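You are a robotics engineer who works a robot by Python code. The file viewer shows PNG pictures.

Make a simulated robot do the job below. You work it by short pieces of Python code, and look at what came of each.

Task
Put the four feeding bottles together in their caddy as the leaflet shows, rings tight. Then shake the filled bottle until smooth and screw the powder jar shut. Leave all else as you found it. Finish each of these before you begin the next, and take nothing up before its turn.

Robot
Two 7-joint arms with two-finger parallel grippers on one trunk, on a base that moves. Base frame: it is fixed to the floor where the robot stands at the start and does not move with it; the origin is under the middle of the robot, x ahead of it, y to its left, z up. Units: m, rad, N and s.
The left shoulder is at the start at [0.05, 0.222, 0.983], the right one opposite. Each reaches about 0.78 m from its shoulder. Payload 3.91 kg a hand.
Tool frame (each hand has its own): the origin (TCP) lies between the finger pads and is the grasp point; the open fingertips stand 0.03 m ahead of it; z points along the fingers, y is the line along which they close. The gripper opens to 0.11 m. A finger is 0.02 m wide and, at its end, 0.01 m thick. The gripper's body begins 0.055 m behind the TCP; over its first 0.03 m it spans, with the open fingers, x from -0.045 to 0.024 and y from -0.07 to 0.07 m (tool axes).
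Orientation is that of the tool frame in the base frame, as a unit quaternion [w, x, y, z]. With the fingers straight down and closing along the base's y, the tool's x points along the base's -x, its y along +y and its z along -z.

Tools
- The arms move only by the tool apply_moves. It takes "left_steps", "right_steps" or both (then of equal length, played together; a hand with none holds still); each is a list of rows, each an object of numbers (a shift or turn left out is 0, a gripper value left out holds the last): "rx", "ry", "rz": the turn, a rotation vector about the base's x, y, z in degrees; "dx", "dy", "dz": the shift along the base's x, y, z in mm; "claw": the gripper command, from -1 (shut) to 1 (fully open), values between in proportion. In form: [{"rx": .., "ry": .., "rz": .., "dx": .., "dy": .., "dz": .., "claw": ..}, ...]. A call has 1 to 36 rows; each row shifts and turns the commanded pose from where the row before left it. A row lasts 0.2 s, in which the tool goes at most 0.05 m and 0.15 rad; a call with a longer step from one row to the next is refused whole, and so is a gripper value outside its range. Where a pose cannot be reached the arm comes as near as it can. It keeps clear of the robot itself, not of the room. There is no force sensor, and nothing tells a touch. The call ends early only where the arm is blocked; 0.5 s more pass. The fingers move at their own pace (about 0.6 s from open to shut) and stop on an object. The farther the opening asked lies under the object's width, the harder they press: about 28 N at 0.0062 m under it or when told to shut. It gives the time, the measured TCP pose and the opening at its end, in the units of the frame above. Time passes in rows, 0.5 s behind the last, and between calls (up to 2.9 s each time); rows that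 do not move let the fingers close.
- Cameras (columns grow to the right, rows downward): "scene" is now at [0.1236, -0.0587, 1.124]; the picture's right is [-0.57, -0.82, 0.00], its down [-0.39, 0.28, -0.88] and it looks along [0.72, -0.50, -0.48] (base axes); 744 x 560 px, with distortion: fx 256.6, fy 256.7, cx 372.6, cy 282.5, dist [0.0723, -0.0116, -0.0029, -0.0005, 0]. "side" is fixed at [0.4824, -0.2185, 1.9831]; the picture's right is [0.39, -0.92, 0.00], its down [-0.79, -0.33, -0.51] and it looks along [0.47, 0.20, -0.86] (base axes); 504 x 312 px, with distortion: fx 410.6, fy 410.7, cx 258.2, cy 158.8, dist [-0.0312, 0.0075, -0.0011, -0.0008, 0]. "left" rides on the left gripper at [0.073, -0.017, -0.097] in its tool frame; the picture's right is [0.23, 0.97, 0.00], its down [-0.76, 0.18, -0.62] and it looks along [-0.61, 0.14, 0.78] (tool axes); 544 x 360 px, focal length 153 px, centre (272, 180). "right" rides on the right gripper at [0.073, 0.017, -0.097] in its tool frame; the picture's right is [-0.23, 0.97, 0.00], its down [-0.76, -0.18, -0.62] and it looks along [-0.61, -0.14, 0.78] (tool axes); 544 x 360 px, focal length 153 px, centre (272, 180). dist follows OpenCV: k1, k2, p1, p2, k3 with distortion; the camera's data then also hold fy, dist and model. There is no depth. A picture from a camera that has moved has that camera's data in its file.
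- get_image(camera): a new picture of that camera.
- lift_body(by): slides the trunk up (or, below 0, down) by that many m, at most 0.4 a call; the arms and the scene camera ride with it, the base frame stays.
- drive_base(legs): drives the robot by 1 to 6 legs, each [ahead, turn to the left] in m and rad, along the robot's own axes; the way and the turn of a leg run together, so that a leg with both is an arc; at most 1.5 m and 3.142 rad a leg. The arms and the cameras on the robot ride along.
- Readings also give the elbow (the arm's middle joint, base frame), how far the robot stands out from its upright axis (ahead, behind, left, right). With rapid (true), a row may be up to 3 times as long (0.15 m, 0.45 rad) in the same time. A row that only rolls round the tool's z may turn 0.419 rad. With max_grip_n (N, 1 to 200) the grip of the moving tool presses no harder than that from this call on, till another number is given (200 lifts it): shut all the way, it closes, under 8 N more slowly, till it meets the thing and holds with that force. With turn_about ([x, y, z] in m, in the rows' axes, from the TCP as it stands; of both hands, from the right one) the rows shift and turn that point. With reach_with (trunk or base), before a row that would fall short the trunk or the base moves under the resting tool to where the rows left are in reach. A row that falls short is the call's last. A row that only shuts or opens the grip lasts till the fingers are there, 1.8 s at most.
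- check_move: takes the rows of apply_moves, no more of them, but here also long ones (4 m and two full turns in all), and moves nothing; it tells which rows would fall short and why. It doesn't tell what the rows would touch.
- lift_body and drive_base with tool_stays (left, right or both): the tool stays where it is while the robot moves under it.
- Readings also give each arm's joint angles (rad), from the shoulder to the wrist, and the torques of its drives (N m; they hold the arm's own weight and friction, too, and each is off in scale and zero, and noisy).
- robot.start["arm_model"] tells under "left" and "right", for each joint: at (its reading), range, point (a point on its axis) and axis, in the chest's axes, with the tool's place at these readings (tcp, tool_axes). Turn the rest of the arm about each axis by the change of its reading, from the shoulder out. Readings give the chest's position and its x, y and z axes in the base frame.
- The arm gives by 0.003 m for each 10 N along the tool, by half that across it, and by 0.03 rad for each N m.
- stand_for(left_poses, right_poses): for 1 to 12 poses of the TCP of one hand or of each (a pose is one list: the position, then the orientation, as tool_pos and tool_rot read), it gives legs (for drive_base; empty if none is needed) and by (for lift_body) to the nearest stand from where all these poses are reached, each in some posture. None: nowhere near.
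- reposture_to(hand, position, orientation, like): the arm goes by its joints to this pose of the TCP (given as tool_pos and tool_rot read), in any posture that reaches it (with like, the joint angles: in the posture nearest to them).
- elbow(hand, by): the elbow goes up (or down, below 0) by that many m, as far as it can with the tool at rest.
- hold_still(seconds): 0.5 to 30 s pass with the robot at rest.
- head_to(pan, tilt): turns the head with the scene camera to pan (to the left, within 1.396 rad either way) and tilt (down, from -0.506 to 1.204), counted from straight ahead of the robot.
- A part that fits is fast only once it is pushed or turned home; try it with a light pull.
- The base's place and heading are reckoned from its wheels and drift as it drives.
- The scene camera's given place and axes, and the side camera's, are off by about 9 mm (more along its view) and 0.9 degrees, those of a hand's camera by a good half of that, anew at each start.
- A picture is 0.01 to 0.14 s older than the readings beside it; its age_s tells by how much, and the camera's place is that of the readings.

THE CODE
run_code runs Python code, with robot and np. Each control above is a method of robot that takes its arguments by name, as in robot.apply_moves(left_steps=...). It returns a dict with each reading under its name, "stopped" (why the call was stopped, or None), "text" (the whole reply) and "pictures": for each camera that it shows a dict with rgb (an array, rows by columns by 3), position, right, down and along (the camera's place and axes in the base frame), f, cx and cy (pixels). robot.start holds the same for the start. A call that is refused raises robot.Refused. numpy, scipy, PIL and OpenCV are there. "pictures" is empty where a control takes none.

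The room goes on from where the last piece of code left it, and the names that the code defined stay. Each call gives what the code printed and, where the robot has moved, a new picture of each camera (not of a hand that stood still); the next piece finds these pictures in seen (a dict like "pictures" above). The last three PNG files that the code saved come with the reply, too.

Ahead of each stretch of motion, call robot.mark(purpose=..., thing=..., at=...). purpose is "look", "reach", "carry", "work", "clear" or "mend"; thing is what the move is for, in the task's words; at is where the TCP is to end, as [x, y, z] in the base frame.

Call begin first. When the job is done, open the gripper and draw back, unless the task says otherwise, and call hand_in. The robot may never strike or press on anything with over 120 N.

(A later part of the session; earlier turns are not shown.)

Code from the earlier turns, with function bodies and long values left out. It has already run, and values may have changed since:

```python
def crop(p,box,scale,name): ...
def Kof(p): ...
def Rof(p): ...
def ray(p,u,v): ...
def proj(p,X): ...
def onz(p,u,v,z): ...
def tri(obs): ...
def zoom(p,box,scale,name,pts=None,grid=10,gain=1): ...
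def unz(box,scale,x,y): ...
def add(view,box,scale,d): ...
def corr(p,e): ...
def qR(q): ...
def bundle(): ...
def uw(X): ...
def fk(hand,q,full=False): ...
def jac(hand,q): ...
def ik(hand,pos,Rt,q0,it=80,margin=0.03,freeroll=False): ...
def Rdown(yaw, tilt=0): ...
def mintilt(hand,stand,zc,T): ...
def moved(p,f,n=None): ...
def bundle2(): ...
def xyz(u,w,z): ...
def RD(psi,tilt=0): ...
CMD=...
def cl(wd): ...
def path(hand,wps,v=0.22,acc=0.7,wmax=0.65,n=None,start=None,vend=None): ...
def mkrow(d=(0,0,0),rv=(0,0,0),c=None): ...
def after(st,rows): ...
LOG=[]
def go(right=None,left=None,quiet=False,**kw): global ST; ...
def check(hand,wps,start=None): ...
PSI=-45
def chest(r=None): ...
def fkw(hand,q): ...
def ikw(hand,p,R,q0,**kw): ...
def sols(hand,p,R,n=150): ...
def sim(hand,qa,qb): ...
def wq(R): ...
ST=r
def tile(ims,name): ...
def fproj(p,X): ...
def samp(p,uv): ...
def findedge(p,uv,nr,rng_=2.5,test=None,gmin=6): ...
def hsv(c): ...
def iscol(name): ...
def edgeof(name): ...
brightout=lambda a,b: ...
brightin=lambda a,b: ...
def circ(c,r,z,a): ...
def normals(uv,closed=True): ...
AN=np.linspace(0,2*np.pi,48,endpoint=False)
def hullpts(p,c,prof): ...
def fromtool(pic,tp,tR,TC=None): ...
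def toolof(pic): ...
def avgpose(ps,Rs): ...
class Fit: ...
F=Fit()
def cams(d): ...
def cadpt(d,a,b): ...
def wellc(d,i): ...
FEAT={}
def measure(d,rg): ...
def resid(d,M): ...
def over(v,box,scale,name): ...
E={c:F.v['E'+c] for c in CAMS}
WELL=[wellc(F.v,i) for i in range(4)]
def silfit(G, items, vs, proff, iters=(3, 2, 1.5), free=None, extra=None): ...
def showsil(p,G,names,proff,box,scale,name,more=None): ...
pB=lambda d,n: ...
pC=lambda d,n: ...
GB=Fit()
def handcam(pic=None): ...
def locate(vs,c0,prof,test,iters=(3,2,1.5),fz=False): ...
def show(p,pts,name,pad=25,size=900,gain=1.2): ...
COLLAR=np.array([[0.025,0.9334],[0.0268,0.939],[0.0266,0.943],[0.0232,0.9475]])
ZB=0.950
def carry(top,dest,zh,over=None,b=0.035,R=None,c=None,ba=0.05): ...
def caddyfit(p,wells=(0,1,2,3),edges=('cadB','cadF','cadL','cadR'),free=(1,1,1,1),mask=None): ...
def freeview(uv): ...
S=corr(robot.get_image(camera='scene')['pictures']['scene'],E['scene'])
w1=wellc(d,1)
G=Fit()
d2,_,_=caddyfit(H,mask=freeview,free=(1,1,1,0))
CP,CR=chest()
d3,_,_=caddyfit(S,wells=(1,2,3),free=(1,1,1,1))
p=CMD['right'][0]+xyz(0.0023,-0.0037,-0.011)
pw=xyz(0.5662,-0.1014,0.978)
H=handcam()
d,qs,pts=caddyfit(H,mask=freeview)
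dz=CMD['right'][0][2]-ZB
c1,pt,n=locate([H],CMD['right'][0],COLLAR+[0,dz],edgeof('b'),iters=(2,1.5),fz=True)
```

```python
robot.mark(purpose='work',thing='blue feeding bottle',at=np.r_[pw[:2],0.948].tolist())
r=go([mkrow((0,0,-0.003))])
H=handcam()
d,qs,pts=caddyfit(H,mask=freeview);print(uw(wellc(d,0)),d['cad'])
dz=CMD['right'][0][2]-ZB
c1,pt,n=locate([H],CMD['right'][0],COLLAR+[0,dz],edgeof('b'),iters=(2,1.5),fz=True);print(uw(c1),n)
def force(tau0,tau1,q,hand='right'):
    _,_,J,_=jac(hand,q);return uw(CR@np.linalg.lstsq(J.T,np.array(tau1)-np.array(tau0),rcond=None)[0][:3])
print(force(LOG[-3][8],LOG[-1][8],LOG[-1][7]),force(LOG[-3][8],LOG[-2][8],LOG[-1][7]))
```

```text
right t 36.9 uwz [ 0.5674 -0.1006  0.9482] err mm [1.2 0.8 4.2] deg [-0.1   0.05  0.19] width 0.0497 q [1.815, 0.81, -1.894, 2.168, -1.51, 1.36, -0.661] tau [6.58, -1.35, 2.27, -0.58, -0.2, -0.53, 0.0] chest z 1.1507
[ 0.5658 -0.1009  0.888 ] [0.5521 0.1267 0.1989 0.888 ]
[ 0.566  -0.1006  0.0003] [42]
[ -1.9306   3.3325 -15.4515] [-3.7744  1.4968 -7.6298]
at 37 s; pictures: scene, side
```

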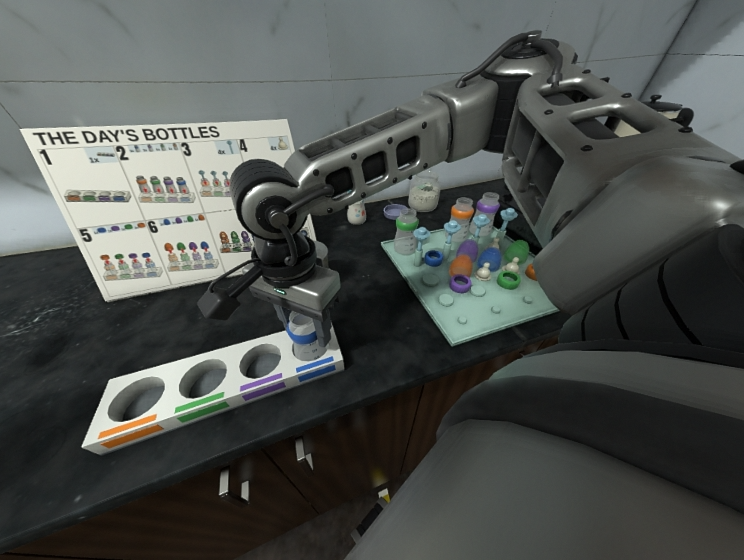

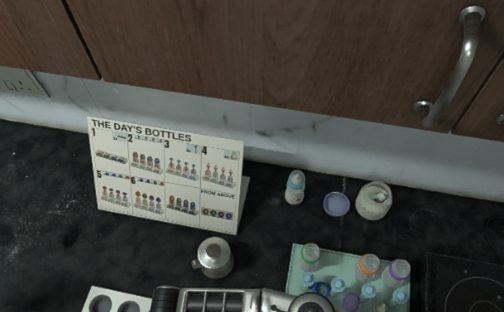

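```python
BOT={k[1]:np.r_[GB.v[k],0] for k in ('bb','bg','bo','bp')}
BOT['b']=xyz(0.7925,-0.455,0);BOT['g']=xyz(0.7925,-0.378,0);BOT['o']=xyz(0.7925,-0.531,0);BOT['p']=xyz(0.7922,-0.6073,0)
def at(p,z): return np.r_[np.array(p)[:2],z]
print(check('right',[dict(p=at(CMD['right'][0],1.03)),dict(p=at(BOT['p'],1.03),R=RD(PSI,12)),dict(p=at(BOT['p'],0.95)),dict(p=at(BOT['p'],1.075)),dict(p=at(WELL[1],1.07)),dict(p=at(WELL[1],0.95))]))
robot.mark(purpose='clear',thing='blue feeding bottle',at=at(CMD['right'][0],1.03).tolist())
rows=[mkrow((0,0,0.004),c=cl(0.074)),mkrow()]
st=after(CMD['right'],rows)
rows2=path('right',[dict(p=at(st[0],1.04),b=0.035),dict(p=at(BOT['p'],1.04),R=RD(PSI,12),b=0.025),dict(p=at(BOT['p'],1.005),v=0.08)],start=st)
def cut(rows,st,cond):
    for i in range(1,len(rows)):
        if cond(after(st,rows[:i])[0]): return i
    return len(rows)
print(len(rows2))
robot.mark(purpose='reach',thing='purple feeding bottle',at=at(BOT['p'],ZB).tolist())
r=go(rows+rows2)
def err():
    pic=robot.get_image(camera='right')['pictures']['right']
    e=(toolof(pic)[0]+np.array(ST['right_tool_pos'])+np.array(ST['chest position'])+CR@fk('right',ST['right_joint angles'])[0]+xyz(0.0008,0,0))/3-CMD['right'][0]
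    return e
H=handcam();e=err()
c,pts,n=locate([H],BOT['p']-e,COLLAR,edgeof('p'));print(uw(c),'err',uw(e),'world',uw(c+e),n)
show(H,pts,'a.png',pad=50)
```

```text
every row is in reach
18
right t 41.4 uwz [ 0.7916 -0.6061  1.0063] err mm [-0.6  1.2  1.3] deg [0.21 0.17 0.14] width 0.074 q [1.794, 1.384, -1.73, 0.855, -1.698, 1.477, -2.515] tau [7.93, -2.49, 4.4, 0.29, -0.01, -0.21, 0.02] chest z 1.1582
[ 0.793  -0.6067  0.    ] err [0.0001 0.0013 0.0013] world [ 0.793  -0.6054  0.0013] [48]
at 41 s; pictures: scene, right, side, a.png
```

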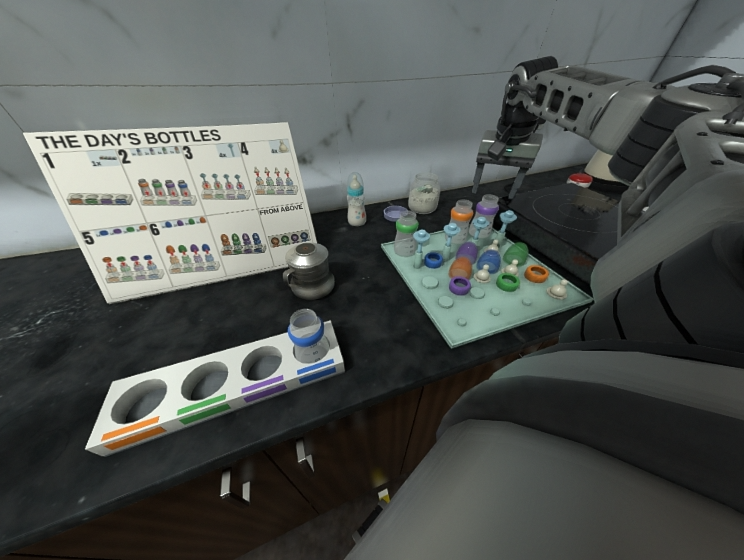

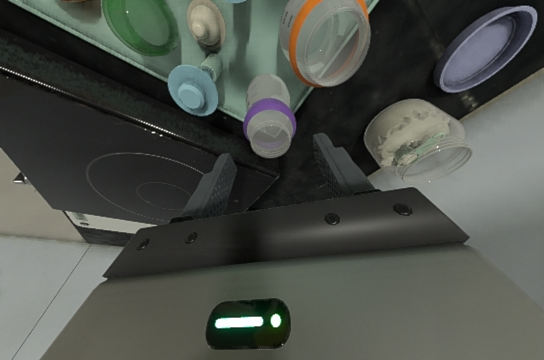

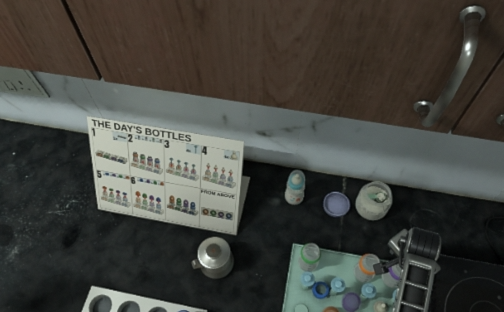

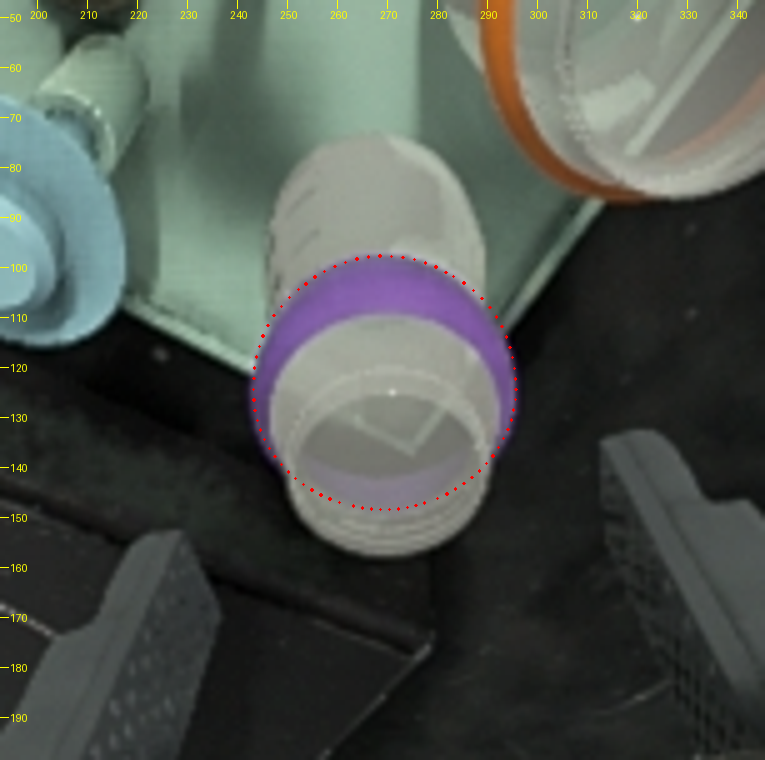

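```python
def dirp(psi): return xyz(np.cos(np.radians(psi)),np.sin(np.radians(psi)),0)
def carry(top,dest,zh,over=None,b=0.035,R=None,ba=0.04,slow=0.015):
    p0=CMD['right'][0]
    w=[dict(p=at(p0,top),b=b),dict(p=at(dest,over or top),b=ba),dict(p=at(dest,zh+slow),b=0),dict(p=at(dest,zh),v=0.04)]
    if R is not None: w[1]['R']=R
    return path('right',w)
def bottle_pick(k,c,i,back=0.0):
    pg=at(c,ZB)-back*dirp(PSI)
    r=go(path('right',[dict(p=at(pg,0.985),b=0.01),dict(p=pg)],v=0.12)+[mkrow(c=-1)])
    assert 0.047<r['right_width']<0.053 and not r['stopped']
    H=handcam();c1,pts,n=locate([H],c,COLLAR,edgeof(k),iters=(2,1.5));off=at(c1-pg,0);print('in hand',uw(off),n)
    robot.mark(purpose='carry',thing=NAME[k]+' feeding bottle',at=at(WELL[i],0.949).tolist())
    r=go(carry(1.078,WELL[i]-off,0.984,over=1.078 if i else 1.06))
    return look_well(k,i,off)
def look_well(k,i,off):
    H=handcam();e=err();d,qs,pts=caddyfit(H,mask=freeview,wells=range(i,4))
    dz=CMD['right'][0][2]-ZB
    c1,pt,n=locate([H],CMD['right'][0]+off,COLLAR+[0,dz],edgeof(k),iters=(2,1.5))
    print('well',uw(wellc(d,i)),'map',uw(WELL[i]),'bottle',uw(c1),'err',uw(e),'gap',uw(wellc(d,i)-c1)[:2])
    zoom(H,(170,0,420,215),4,'a.png',pts=np.vstack(pts+pt+[fproj(H,circ(c1,0.0262,0.872+dz,AN))]))
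    return wellc(d,i),c1,e
NAME=dict(b='blue',p='purple',g='green',o='orange')
wl,c1,e=bottle_pick('p',c,1,back=0.002)
```

```text
right t 43.5 uwz [ 0.7914 -0.6036  0.9502] err mm [-0.1  1.7  0.2] deg [0.21 0.17 0.14] width 0.0497 q [1.644, 1.398, -1.763, 0.885, -1.609, 1.321, -2.48] tau [7.82, -0.81, 4.69, -0.5, -0.06, -0.11, -0.04] chest z 1.1582
in hand [ 0.0025 -0.0019  0.    ] [38]
right t 48.3 uwz [ 0.565  -0.0199  0.9847] err mm [1.6 2.1 0.7] deg [0.06 0.12 0.13] width 0.0497 q [1.763, 0.428, -1.724, 1.951, -1.529, 1.625, -0.478] tau [12.18, 0.5, 5.61, -0.53, -0.07, 0.16, 0.01] chest z 1.1554
well [ 0.5648 -0.0274  0.8921] map [ 0.5658 -0.0239  0.893 ] bottle [ 0.5658 -0.0239  0.    ] err [0.0015 0.0023 0.001 ] gap [-0.001  -0.0034]
at 48 s; pictures: scene, right, side, a.png
```

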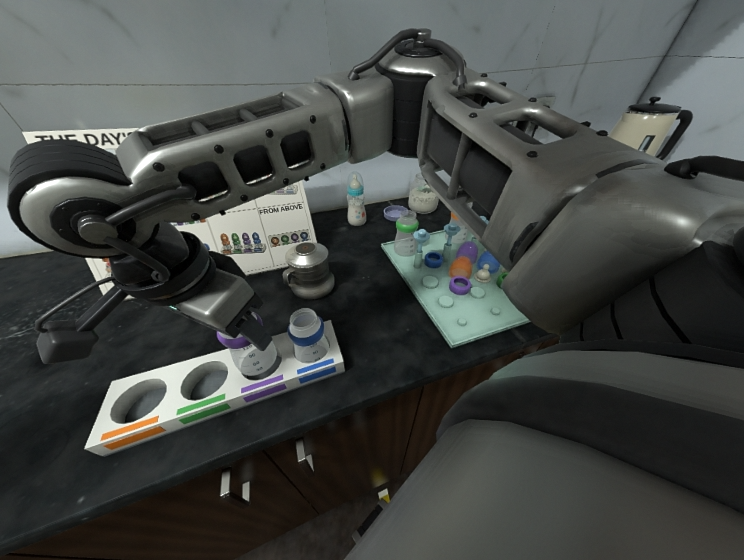

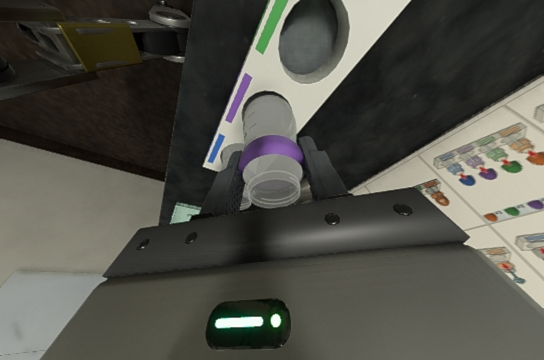

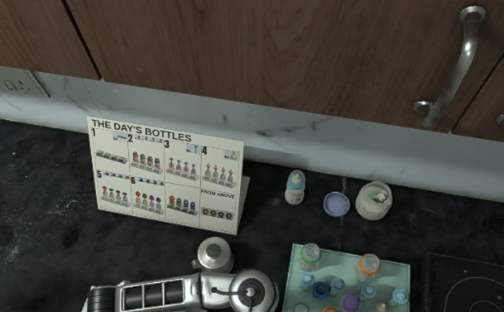

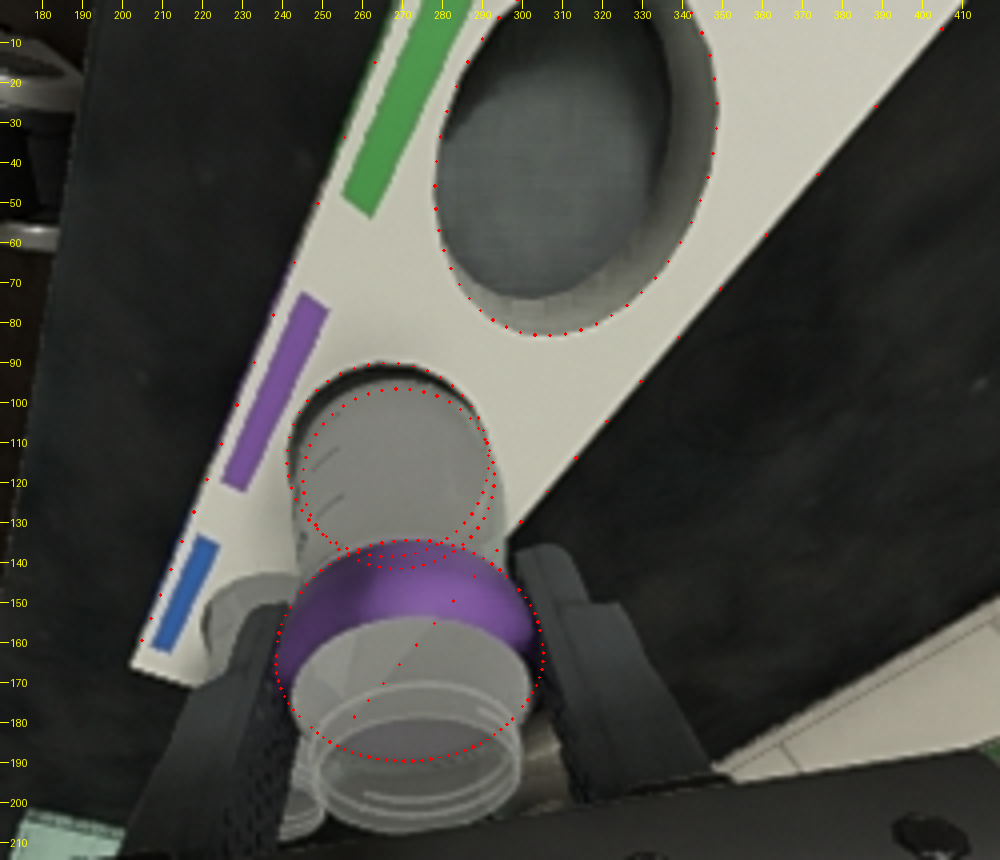

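```python
def bottle_seat(k,i,wl,c1,e,kf=0.5):
    p=CMD['right'][0]+at(wl-c1+kf*e,0)
    r=go(path('right',[dict(p=at(p,CMD['right'][0][2]-0.003),b=0.002,v=0.02),dict(p=at(p,0.9445))],v=0.06))
    H=handcam();d,qs,pts=caddyfit(H,mask=freeview,wells=range(i,4));dz=CMD['right'][0][2]-ZB
    c1,pt,n=locate([H],CMD['right'][0],COLLAR+[0,dz],edgeof(k),iters=(3,2,1.5),fz=True)
    print('gap',uw(wellc(d,i)-c1)[:2],'caddy z',d['cad'][3],'collar dz',c1[2],'seat height',dz+c1[2]+0.893-d['cad'][3],'force',force(LOG[-2][8],LOG[-1][8],LOG[-1][7]))
    zoom(H,(170,0,420,215),4,'a.png',pts=np.vstack(pts+pt))
bottle_seat('p',1,wl,c1,e)
```

```text
right t 49.6 uwz [ 0.5609 -0.0251  0.9489] err mm [-2.2 -0.8  4.4] deg [ 0.1  -0.03  0.14] width 0.0497 q [1.696, 0.431, -1.78, 1.97, -1.618, 1.573, -0.452] tau [8.89, -0.52, 3.13, -0.32, -0.06, -0.49, 0.02] chest z 1.1569
gap [0.001  0.0019] caddy z 0.8887945435099743 collar dz -0.0004042608467971067 seat height -0.001698704356771441 force [ -0.7637   2.6645 -10.9076]
at 50 s; pictures: scene, right, side, a.png
```

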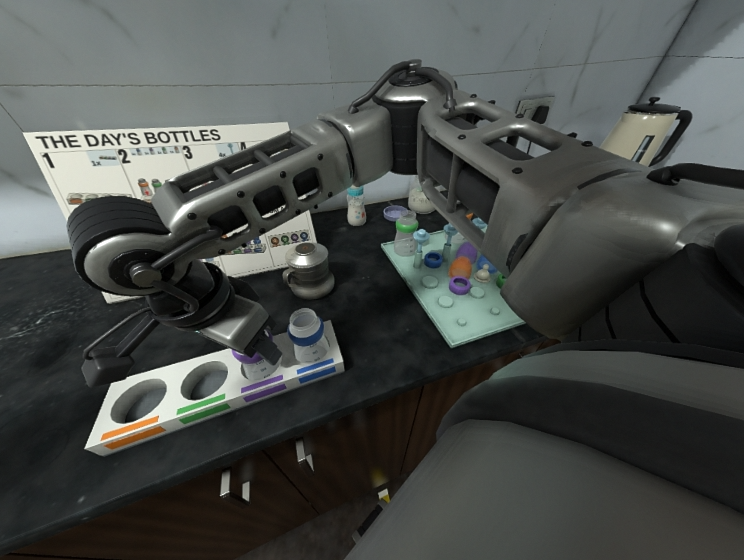

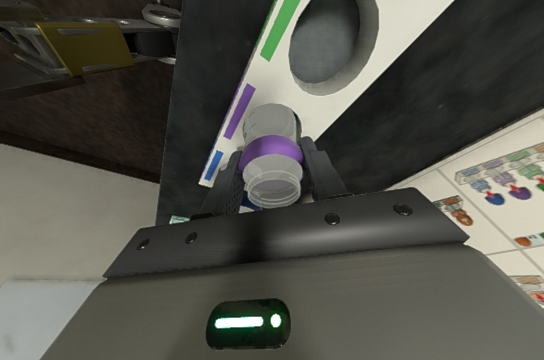

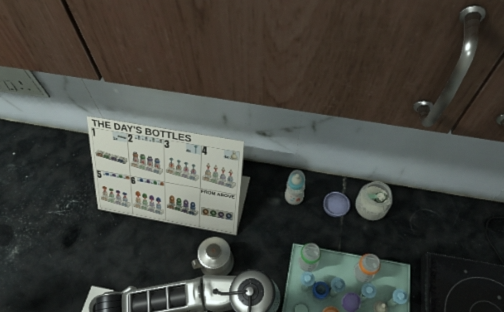

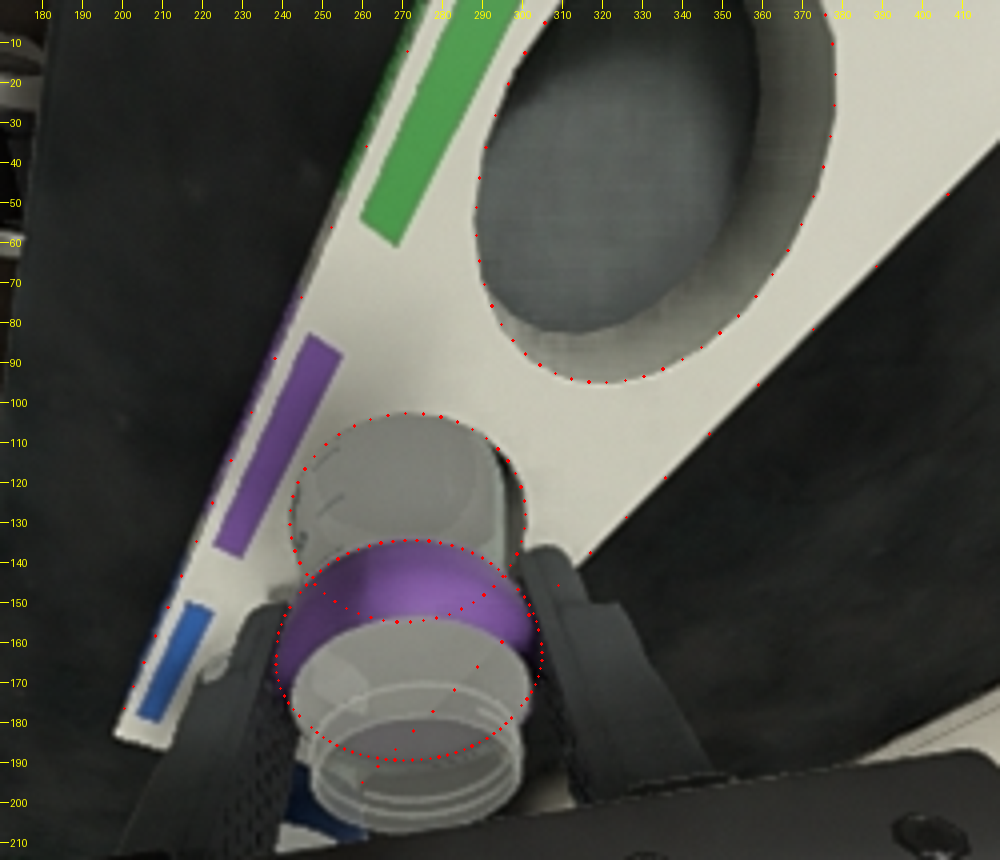

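```python
for l in LOG:
    if l[0]=='right': print(l[1],'chest',uw(np.array(l[9]))*1e3,'fk err',np.round(uw(np.array(l[9])+CR@fk('right',l[7])[0]-l[2])*1e3,1),'read err',np.round(uw(l[4]-l[2])*1e3,1))
print(ST['text'])
```

```text
29.1 chest [ 180.6188  -84.5317 1151.2   ] fk err [-1.1 -0.3 -0.4] read err [ 0.2 -0.5 -0.7]
31.1 chest [ 180.5409  -84.4137 1151.2   ] fk err [-1.3 -0.2 -0.3] read err [-0.5  0.4 -0.5]
34.6 chest [ 182.8566  -84.0711 1150.1   ] fk err [-1.5  2.6  1.6] read err [-2.2  3.4  0.5]
35.4 chest [ 182.8566  -84.0711 1150.1   ] fk err [0.6 0.8 0.4] read err [-0.3  1.5  0.9]
36.5 chest [ 182.6406  -84.1289 1150.3   ] fk err [1.1 0.1 1.1] read err [1.2 0.7 1.3]
36.9 chest [ 180.679   -84.2378 1150.7   ] fk err [-0.8  0.3  3.9] read err [1.2 0.8 4.2]
41.4 chest [ 181.8569  -83.9685 1158.2   ] fk err [-0.1  1.3  1.4] read err [-0.6  1.2  1.3]
43.5 chest [ 181.8569  -83.9685 1158.2   ] fk err [-0.6  1.5  1. ] read err [-0.1  1.7  0.2]
48.3 chest [ 181.8145  -84.6744 1155.4   ] fk err [1.1 2.  0.9] read err [1.6 2.1 0.7]
49.6 chest [ 180.9528  -84.3959 1156.9   ] fk err [-1.4  0.   4.5] read err [-2.2 -0.8  4.4]
t: 49.6
left_tool_pos: [0.3694, 0.5146, 1.1514]
left_tool_rot: [0.001, -0.285, 0.959, 0.0]
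left_width: 0.1103
left_joint angles: [2.222, 1.009, -1.901, 1.424, -1.269, 1.847, -2.74]
left_joint torques: [9.19, -3.84, 6.21, -0.15, -0.14, -0.15, 0.09]
left_elbow: [0.1021, 0.4491, 1.2559]
right_tool_pos: [0.5545, 0.0879, 0.9489]
right_tool_rot: [0.1, 0.285, 0.953, -0.029]
right_width: 0.0497
right_joint angles: [1.696, 0.431, -1.78, 1.97, -1.618, 1.573, -0.452]
right_joint torques: [8.89, -0.52, 3.13, -0.32, -0.06, -0.49, 0.02]
right_elbow: [0.6493, -0.1424, 1.1856]
right joints allow a turn about the tool's z of: [3.491, -2.443]
trunk travel left (down, up): [-0.399, 0.083]
robot x, y, heading: [0.1963, -0.0473, 0.574]
stands out: [0.498, 0.293, 0.528, 0.389]
chest position: [0.1942, -0.0464, 1.1569]
chest axes: [[0.8381, 0.5455, 0.001], [-0.5455, 0.8381, 0.0001], [-0.0007, -0.0006, 1.0]]
head pan, tilt: [-0.721, 0.75]
at 50 s; pictures: none, as the robot has not moved
```

```python
def leave_to(dest,zh,thing,wopen,wnext=None,R=None,top=1.04,relief=0.004,zg=None,slow=0.015,b=0.035):
    rows=[mkrow((0,0,relief),c=cl(wopen)),mkrow()]
    st=after(CMD['right'],rows)
    w=[dict(p=at(st[0],top),b=b),dict(p=at(dest,max(top,zh+slow+0.01)),b=0.03),dict(p=at(dest,zh+slow),b=0),dict(p=at(dest,zh),v=0.05)]
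    if R is not None: w[1]['R']=R
    if wnext is not None: w[1]['c']=cl(wnext)
    robot.mark(purpose='reach',thing=thing,at=at(dest,zg or zh).tolist())
    return go(rows+path('right',w,start=st))
def bottle_look(k):
    H=handcam();e=err()
    c,pts,n=locate([H],BOT[k]-e,COLLAR,edgeof(k));print(uw(c),'err',uw(e),'world',uw(c+e),n)
    show(H,pts,'a.png',pad=50,size=600);return c+0.5*at(e,0)
r=leave_to(BOT['g'],1.005,'green feeding bottle',0.074,R=RD(PSI),zg=ZB)
c=bottle_look('g')
def scam():
    S=corr(robot.get_image(camera='scene')['pictures']['scene'],E['scene']);return S
S=scam();d,qs,pts=caddyfit(S,wells=(2,3));print(d['cad'],F.v['cad'])
for k,i in (('b',0),('p',1)):
    cc_,pt,n=locate([S],wellc(d,i),COLLAR+[0,d['cad'][3]-0.893-0.001],edgeof(k));print(k,uw(cc_-wellc(d,i))[:2]);pts+=pt
zoom(S,(190,280,360,410),8,'b.png',pts=np.vstack(pts))
```

```text
right t 53.5 uwz [ 0.7909 -0.3765  1.0062] err mm [-1.6  1.5  1.2] deg [-0.   -0.   -0.03] width 0.074 q [1.749, 1.211, -1.696, 1.276, -1.524, 1.63, -1.918] tau [11.22, -1.09, 5.83, -0.06, 0.0, 0.07, 0.0] chest z 1.1574
[ 0.7934 -0.3798  0.    ] err [-0.0005  0.0012  0.0004] world [ 0.7928 -0.3785  0.0004] [46]
[0.5514 0.1276 0.1999 0.8934] [0.5517 0.1274 0.2004 0.893 ]
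b [-0.      0.0003]
p [-0.0013 -0.002 ]
at 53 s; pictures: scene, right, side, a.png, b.png
```

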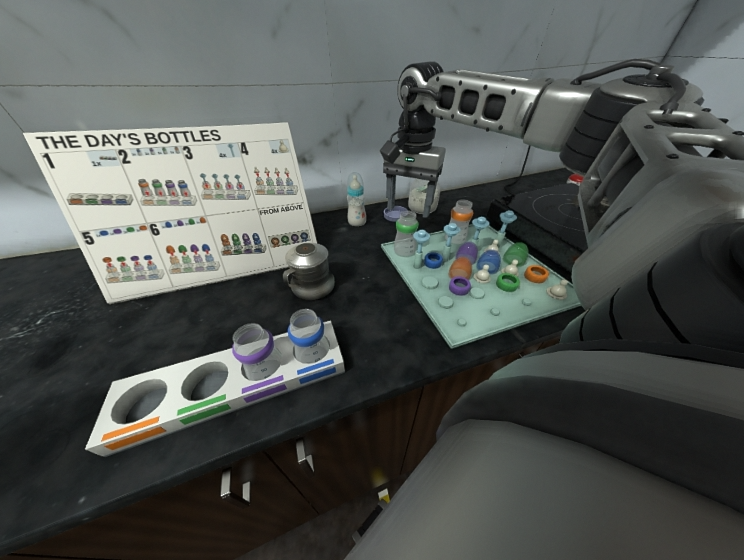

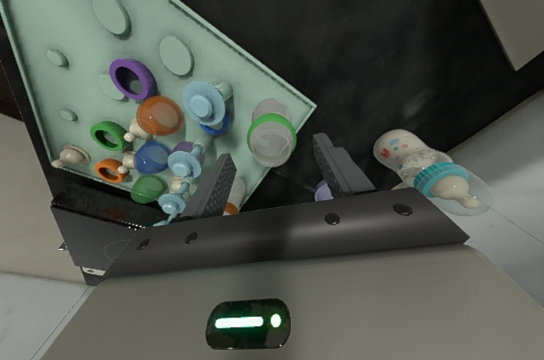

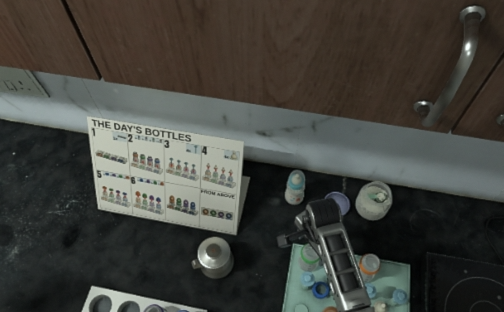

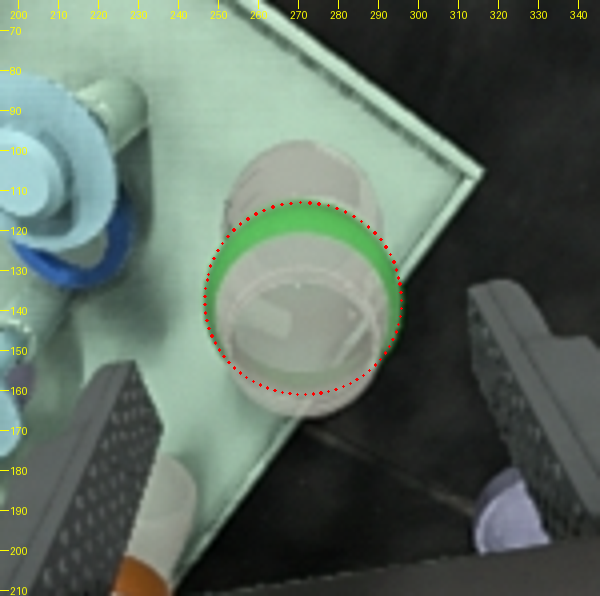

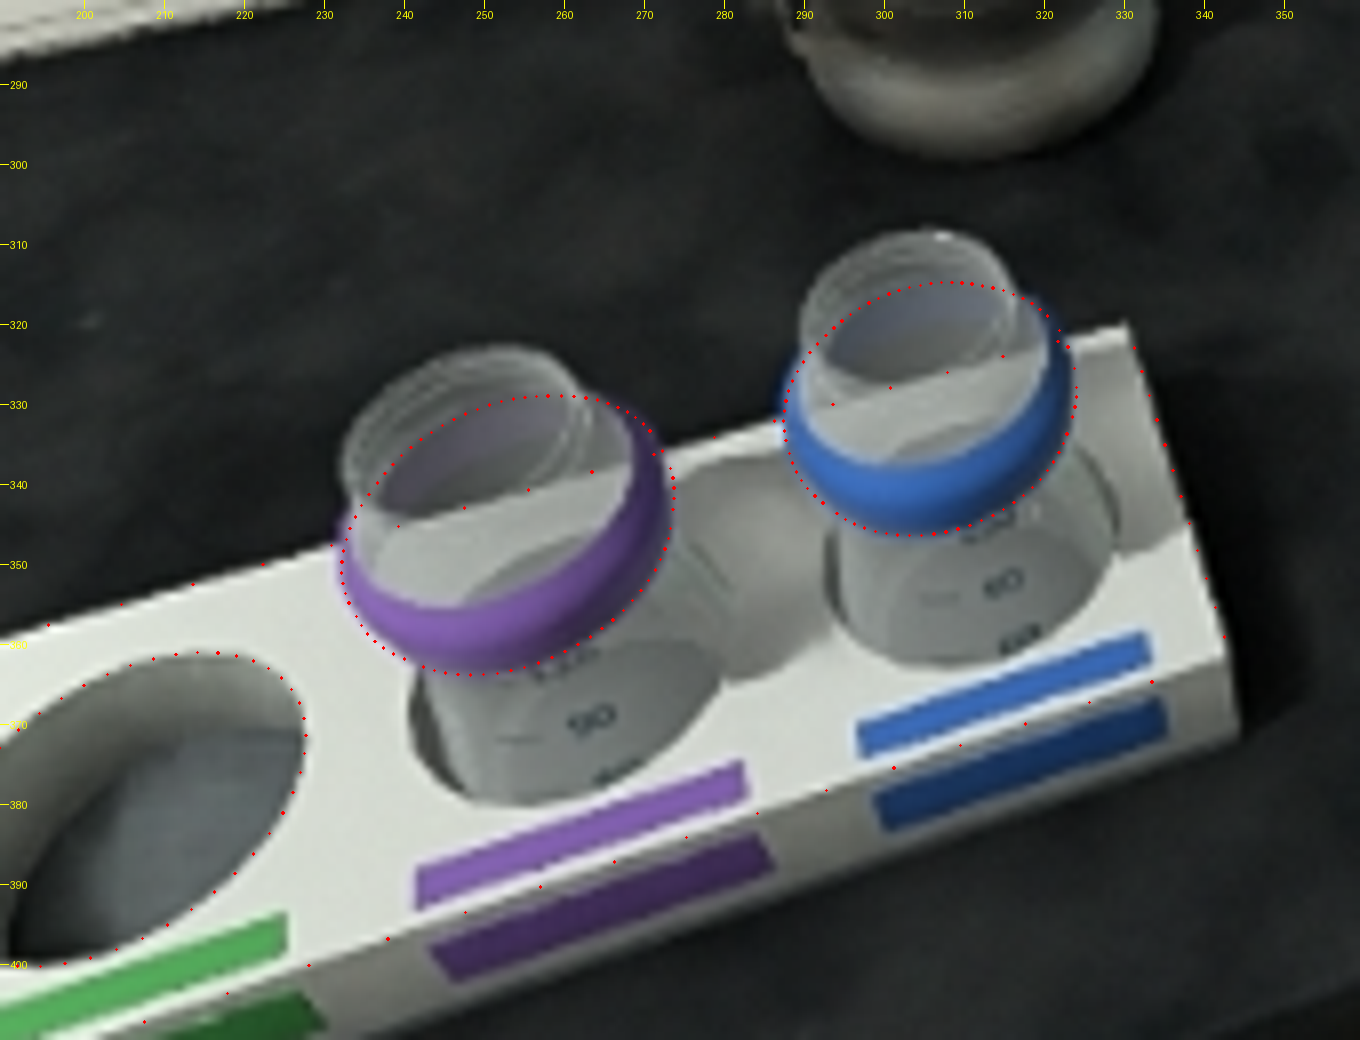

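```python
wl,c1,e=bottle_pick('g',c,2)
```

```text
right t 55.7 uwz [ 0.7927 -0.3775  0.9476] err mm [-0.4  1.6 -2.4] deg [-0.1   0.05 -0.03] width 0.0495 q [1.628, 1.213, -1.717, 1.276, -1.525, 1.491, -1.922] tau [10.56, 0.11, 5.75, -0.45, 0.06, 0.02, -0.04] chest z 1.1574
in hand [ 0.0007 -0.0006  0.    ] [43]
right t 59.9 uwz [0.5655 0.0538 0.9838] err mm [ 0.2  0.9 -0.2] deg [-0.1   0.05 -0.03] width 0.0495 q [1.737, 0.298, -1.71, 1.714, -1.424, 1.463, -0.586] tau [13.21, 0.41, 6.05, -0.68, -0.02, -0.05, 0.01] chest z 1.1576
well [0.5663 0.0511 0.8923] map [0.566  0.0523 0.893 ] bottle [ 0.5658  0.0522 -0.    ] err [-0.0005  0.0008  0.0006] gap [ 0.0005 -0.0011]
at 60 s; pictures: scene, right, side, a.png
```

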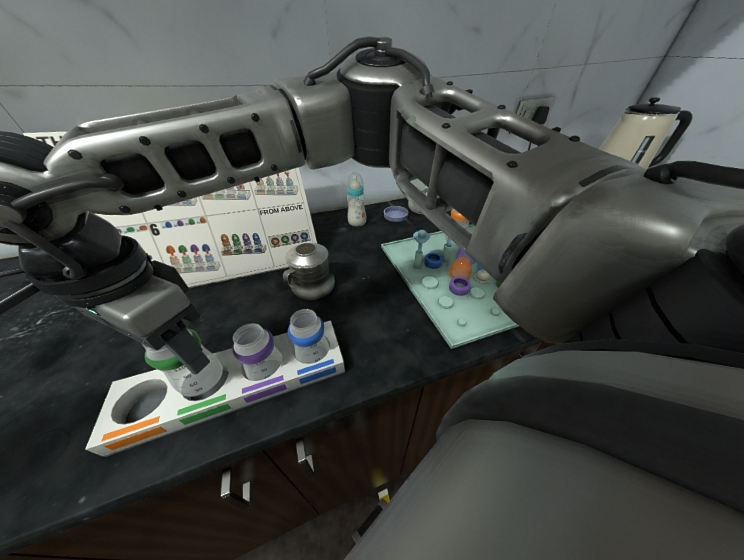

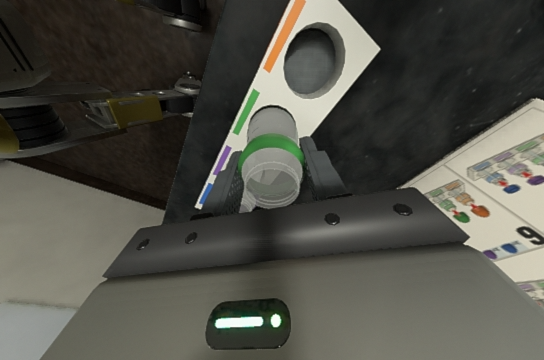

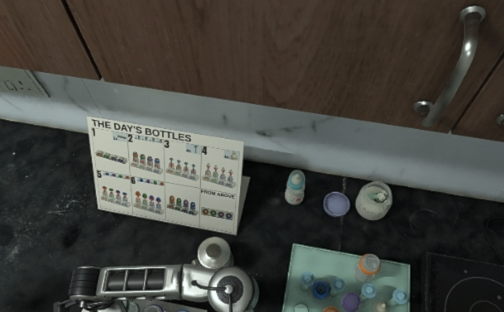

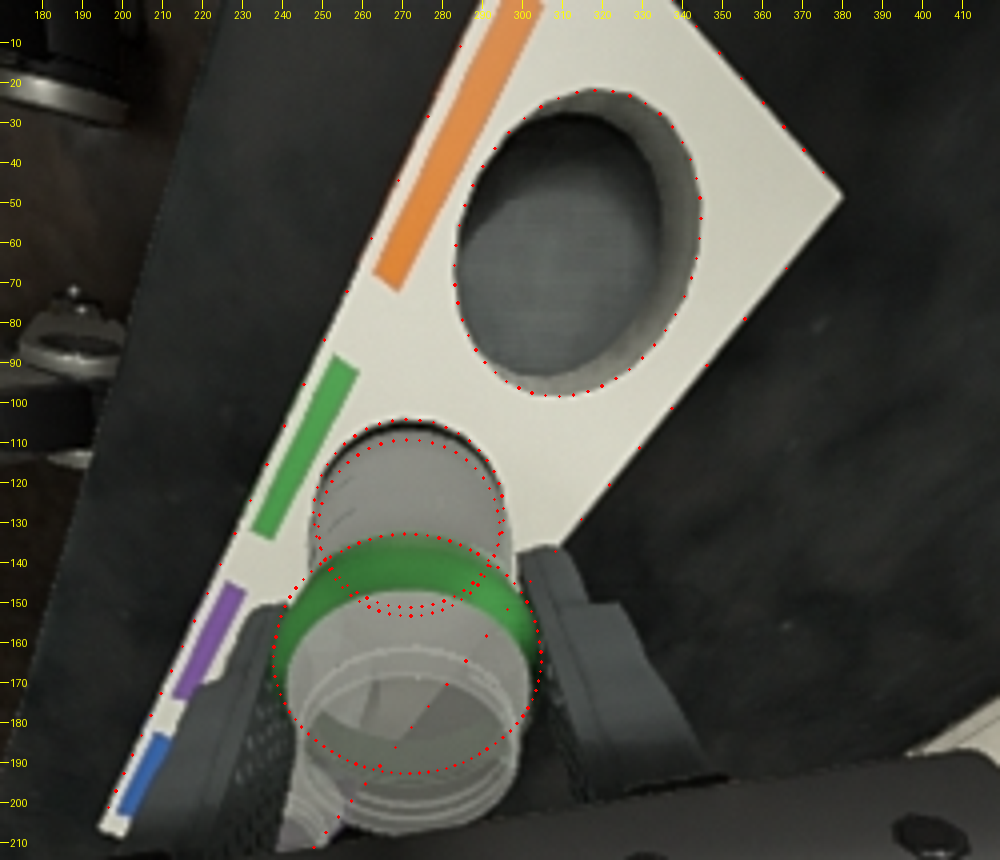

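```python
def bottle_seat(k,i,wl,c1,e,kf=0.7,z=0.9435):
    p=CMD['right'][0]+at(wl-c1+kf*e,0)
    r=go(path('right',[dict(p=at(p,CMD['right'][0][2]-0.003),b=0.002,v=0.02),dict(p=at(p,z))],v=0.06))
    H=handcam();d,qs,pts=caddyfit(H,mask=freeview,wells=range(i,4));dz=CMD['right'][0][2]-ZB
    c1,pt,n=locate([H],CMD['right'][0],COLLAR+[0,dz],edgeof(k),iters=(3,2,1.5),fz=True)
    sh=dz+c1[2]+0.893-d['cad'][3];f=force(LOG[-2][8],LOG[-1][8],LOG[-1][7])
    print('gap',uw(wellc(d,i)-c1)[:2],'caddy z',d['cad'][3],'collar dz',c1[2],'seat height',sh,'force',f)
    zoom(H,(170,0,420,215),3,'b.png',pts=np.vstack(pts+pt));return sh,f
sh,f=bottle_seat('g',2,wl,c1,e,z=0.9425)
if sh<0.001:
    print(check('right',[dict(p=at(CMD['right'][0],1.04)),dict(p=at(BOT['o'],1.04)),dict(p=at(BOT['o'],0.95)),dict(p=at(BOT['o'],1.078)),dict(p=at(WELL[3],1.078)),dict(p=at(WELL[3],0.945))]))
    r=leave_to(BOT['o'],1.005,'orange feeding bottle',0.074,zg=ZB)
    c=bottle_look('o')
```

```text
right t 61.2 uwz [0.5634 0.0524 0.9479] err mm [-2.   0.1  5.4] deg [-0.   -0.   -0.03] width 0.0495 q [1.672, 0.293, -1.756, 1.714, -1.494, 1.403, -0.576] tau [9.12, 1.05, 2.63, -0.51, -0.06, 0.09, -0.07] chest z 1.1576
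gap [ 0.0019 -0.0007] caddy z 0.8873387695735371 collar dz 0.0003849963020487833 seat height -0.0014537732714885454 force [  1.0758  -2.3909 -11.0508]
every row is in reach
right t 65.9 uwz [ 0.7932 -0.5297  1.0046] err mm [ 0.7  1.3 -0.4] deg [-0.05  0.15 -0.03] width 0.0742 q [1.763, 1.279, -1.705, 0.853, -1.562, 1.648, -2.41] tau [9.22, -1.6, 4.44, 0.26, 0.05, -0.03, 0.02] chest z 1.1563
[ 0.792  -0.5321  0.    ] err [ 0.0008  0.0011 -0.0001] world [ 0.7928 -0.531  -0.0001] [46]
at 66 s; pictures: scene, right, side, b.png, a.png
```

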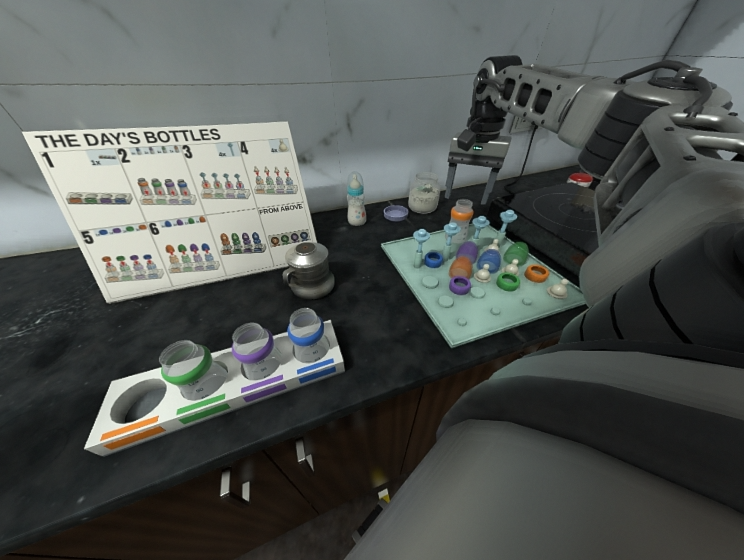

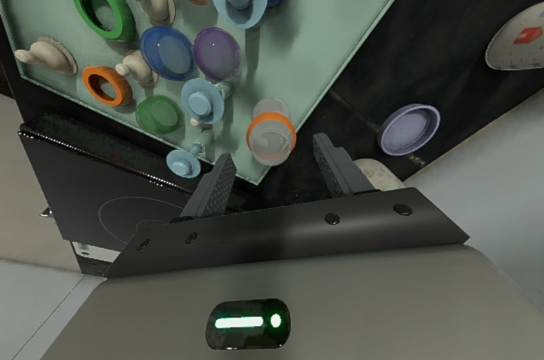

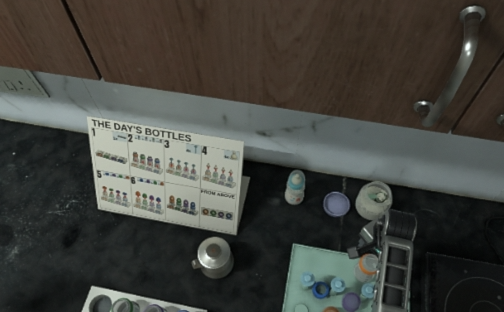

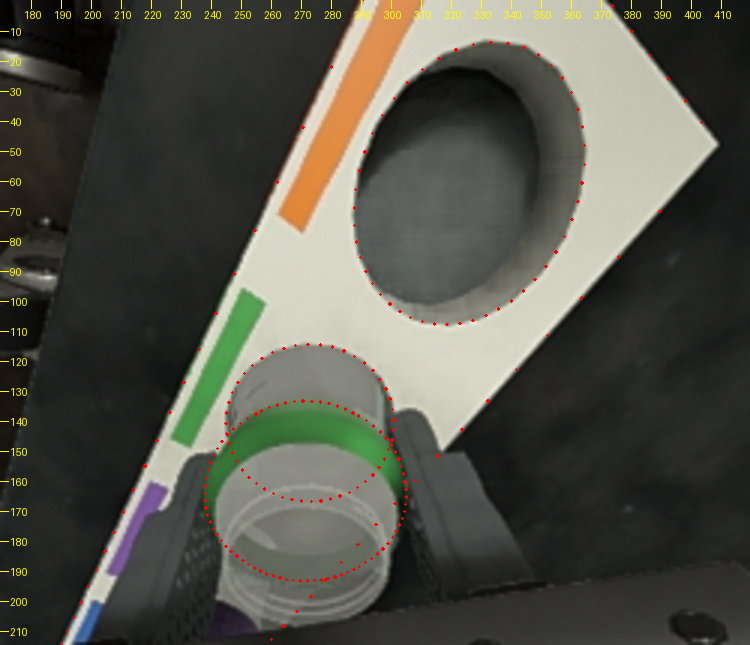

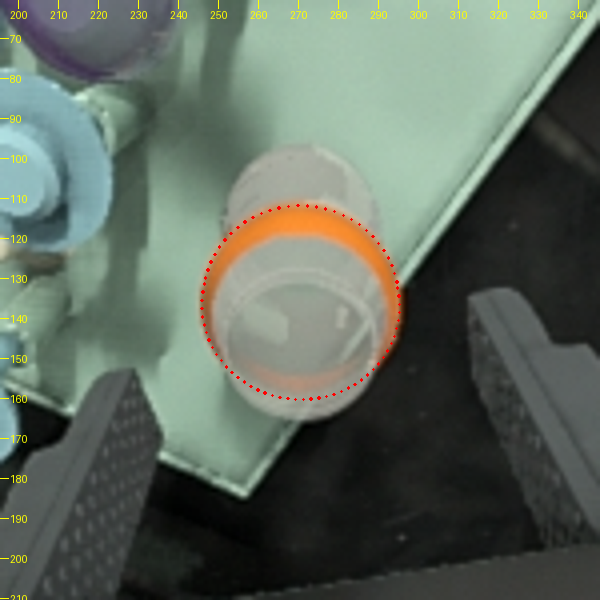

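```python
wl,c1,e=bottle_pick('o',c,3)
```

```text
right t 68.0 uwz [ 0.7908 -0.5289  0.9489] err mm [-1.6  2.7 -1.1] deg [-0.05  0.15 -0.03] width 0.0501 q [1.621, 1.295, -1.717, 0.885, -1.497, 1.504, -2.396] tau [9.21, -0.07, 4.47, -0.59, 0.06, 0.02, -0.03] chest z 1.1562
in hand [ 0.0011 -0.0011  0.    ] [43]
right t 73.2 uwz [0.5644 0.1321 0.9829] err mm [-0.6  2.5 -1.1] deg [-0.1   0.05 -0.03] width 0.0493 q [1.73, 0.03, -1.728, 1.37, -1.382, 1.456, -0.665] tau [13.84, 0.72, 5.85, -1.32, 0.03, -0.08, 0.03] chest z 1.1602
well [0.5656 0.1285 0.9074] map [0.5661 0.1285 0.893 ] bottle [ 0.5661  0.1284 -0.    ] err [-0.0001  0.0026  0.0003] gap [-0.0005  0.0001]
at 73 s; pictures: scene, right, side, a.png
```

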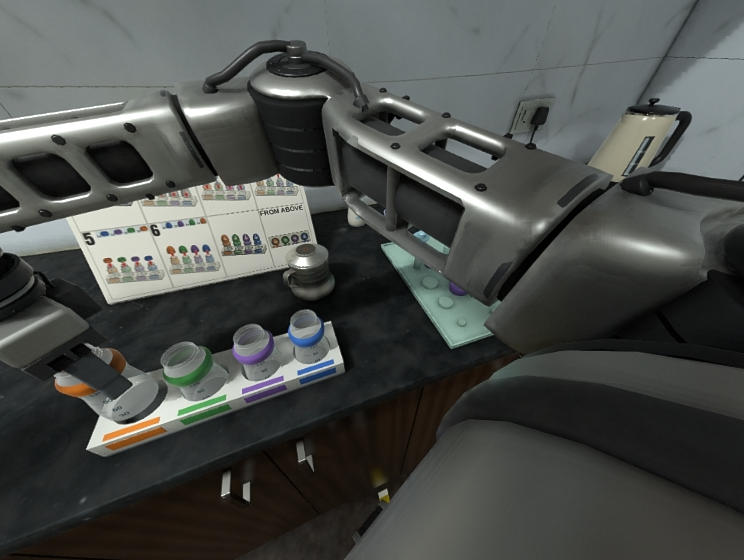

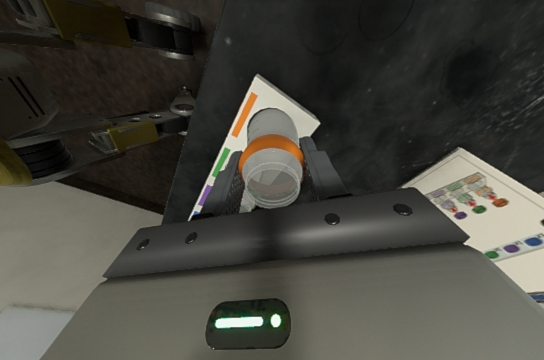

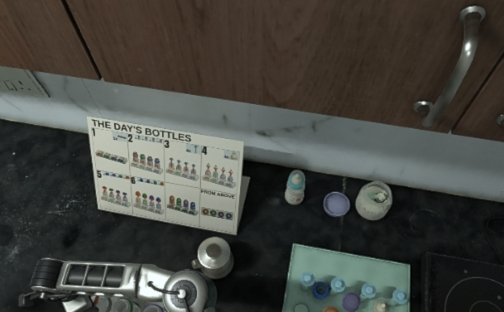

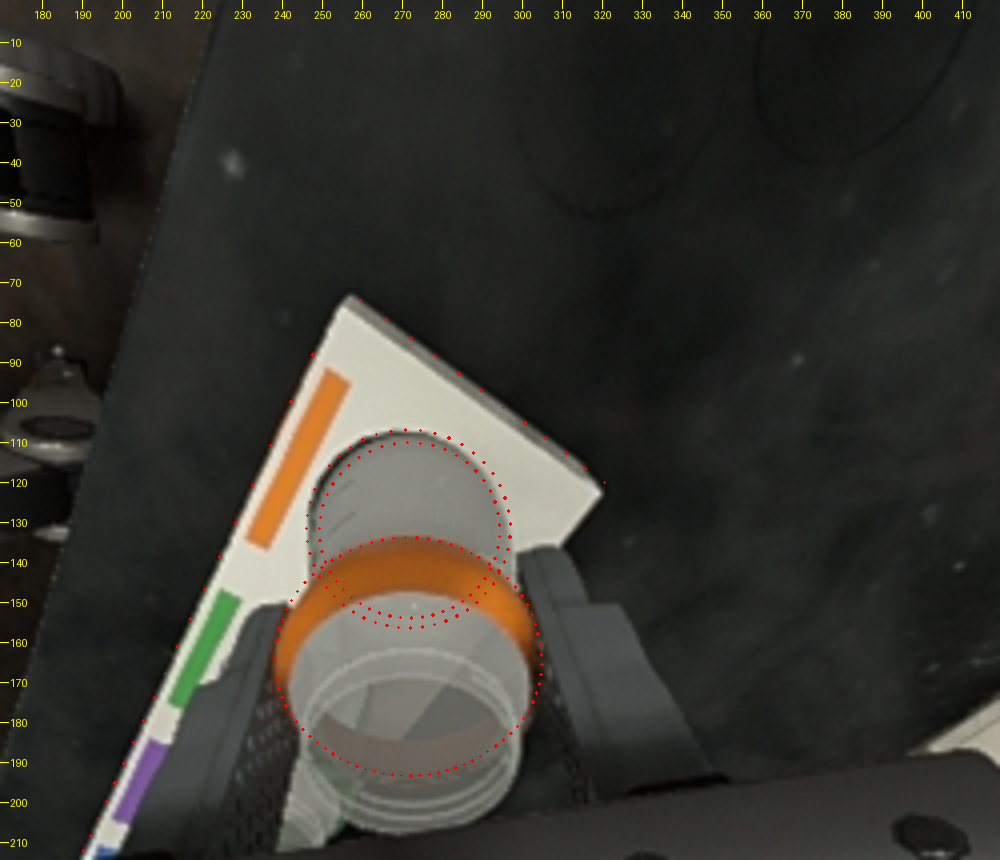

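```python
whiteedge=lambda a,b:(np.maximum(a.sum(-1),b.sum(-1))>480)&(np.abs(a.sum(-1)-b.sum(-1))>100)
for k in ('cadB','cadF','cadL','cadR'): FEAT[k]=(FEAT[k][0],False,whiteedge)
H=handcam()
for fz in (0,1):
    d,qs,pts=caddyfit(H,mask=lambda uv:(uv[:,1]<135)|((uv[:,0]<228)&(uv[:,1]<165)),wells=(3,),edges=('cadF','cadL','cadB'),free=(1,1,0,fz));print(uw(wellc(d,3)),d['cad'])
d,qs,pts=caddyfit(H,mask=lambda uv:(uv[:,1]<135)|((uv[:,0]<228)&(uv[:,1]<165)),wells=(3,),edges=('cadF','cadL','cadB'),free=(1,1,0,0))
wl=wellc(d,3);print(uw(wl-c1))
zoom(H,(200,60,340,180),8,'a.png',pts=np.vstack(pts))
```

```text
[0.5657 0.1242 0.893 ] [0.5522 0.1232 0.2004 0.893 ]
[0.5657 0.1243 0.8934] [0.5522 0.1232 0.2004 0.8934]
[-0.0003 -0.0042  0.893 ]
at 73 s; pictures: a.png
```

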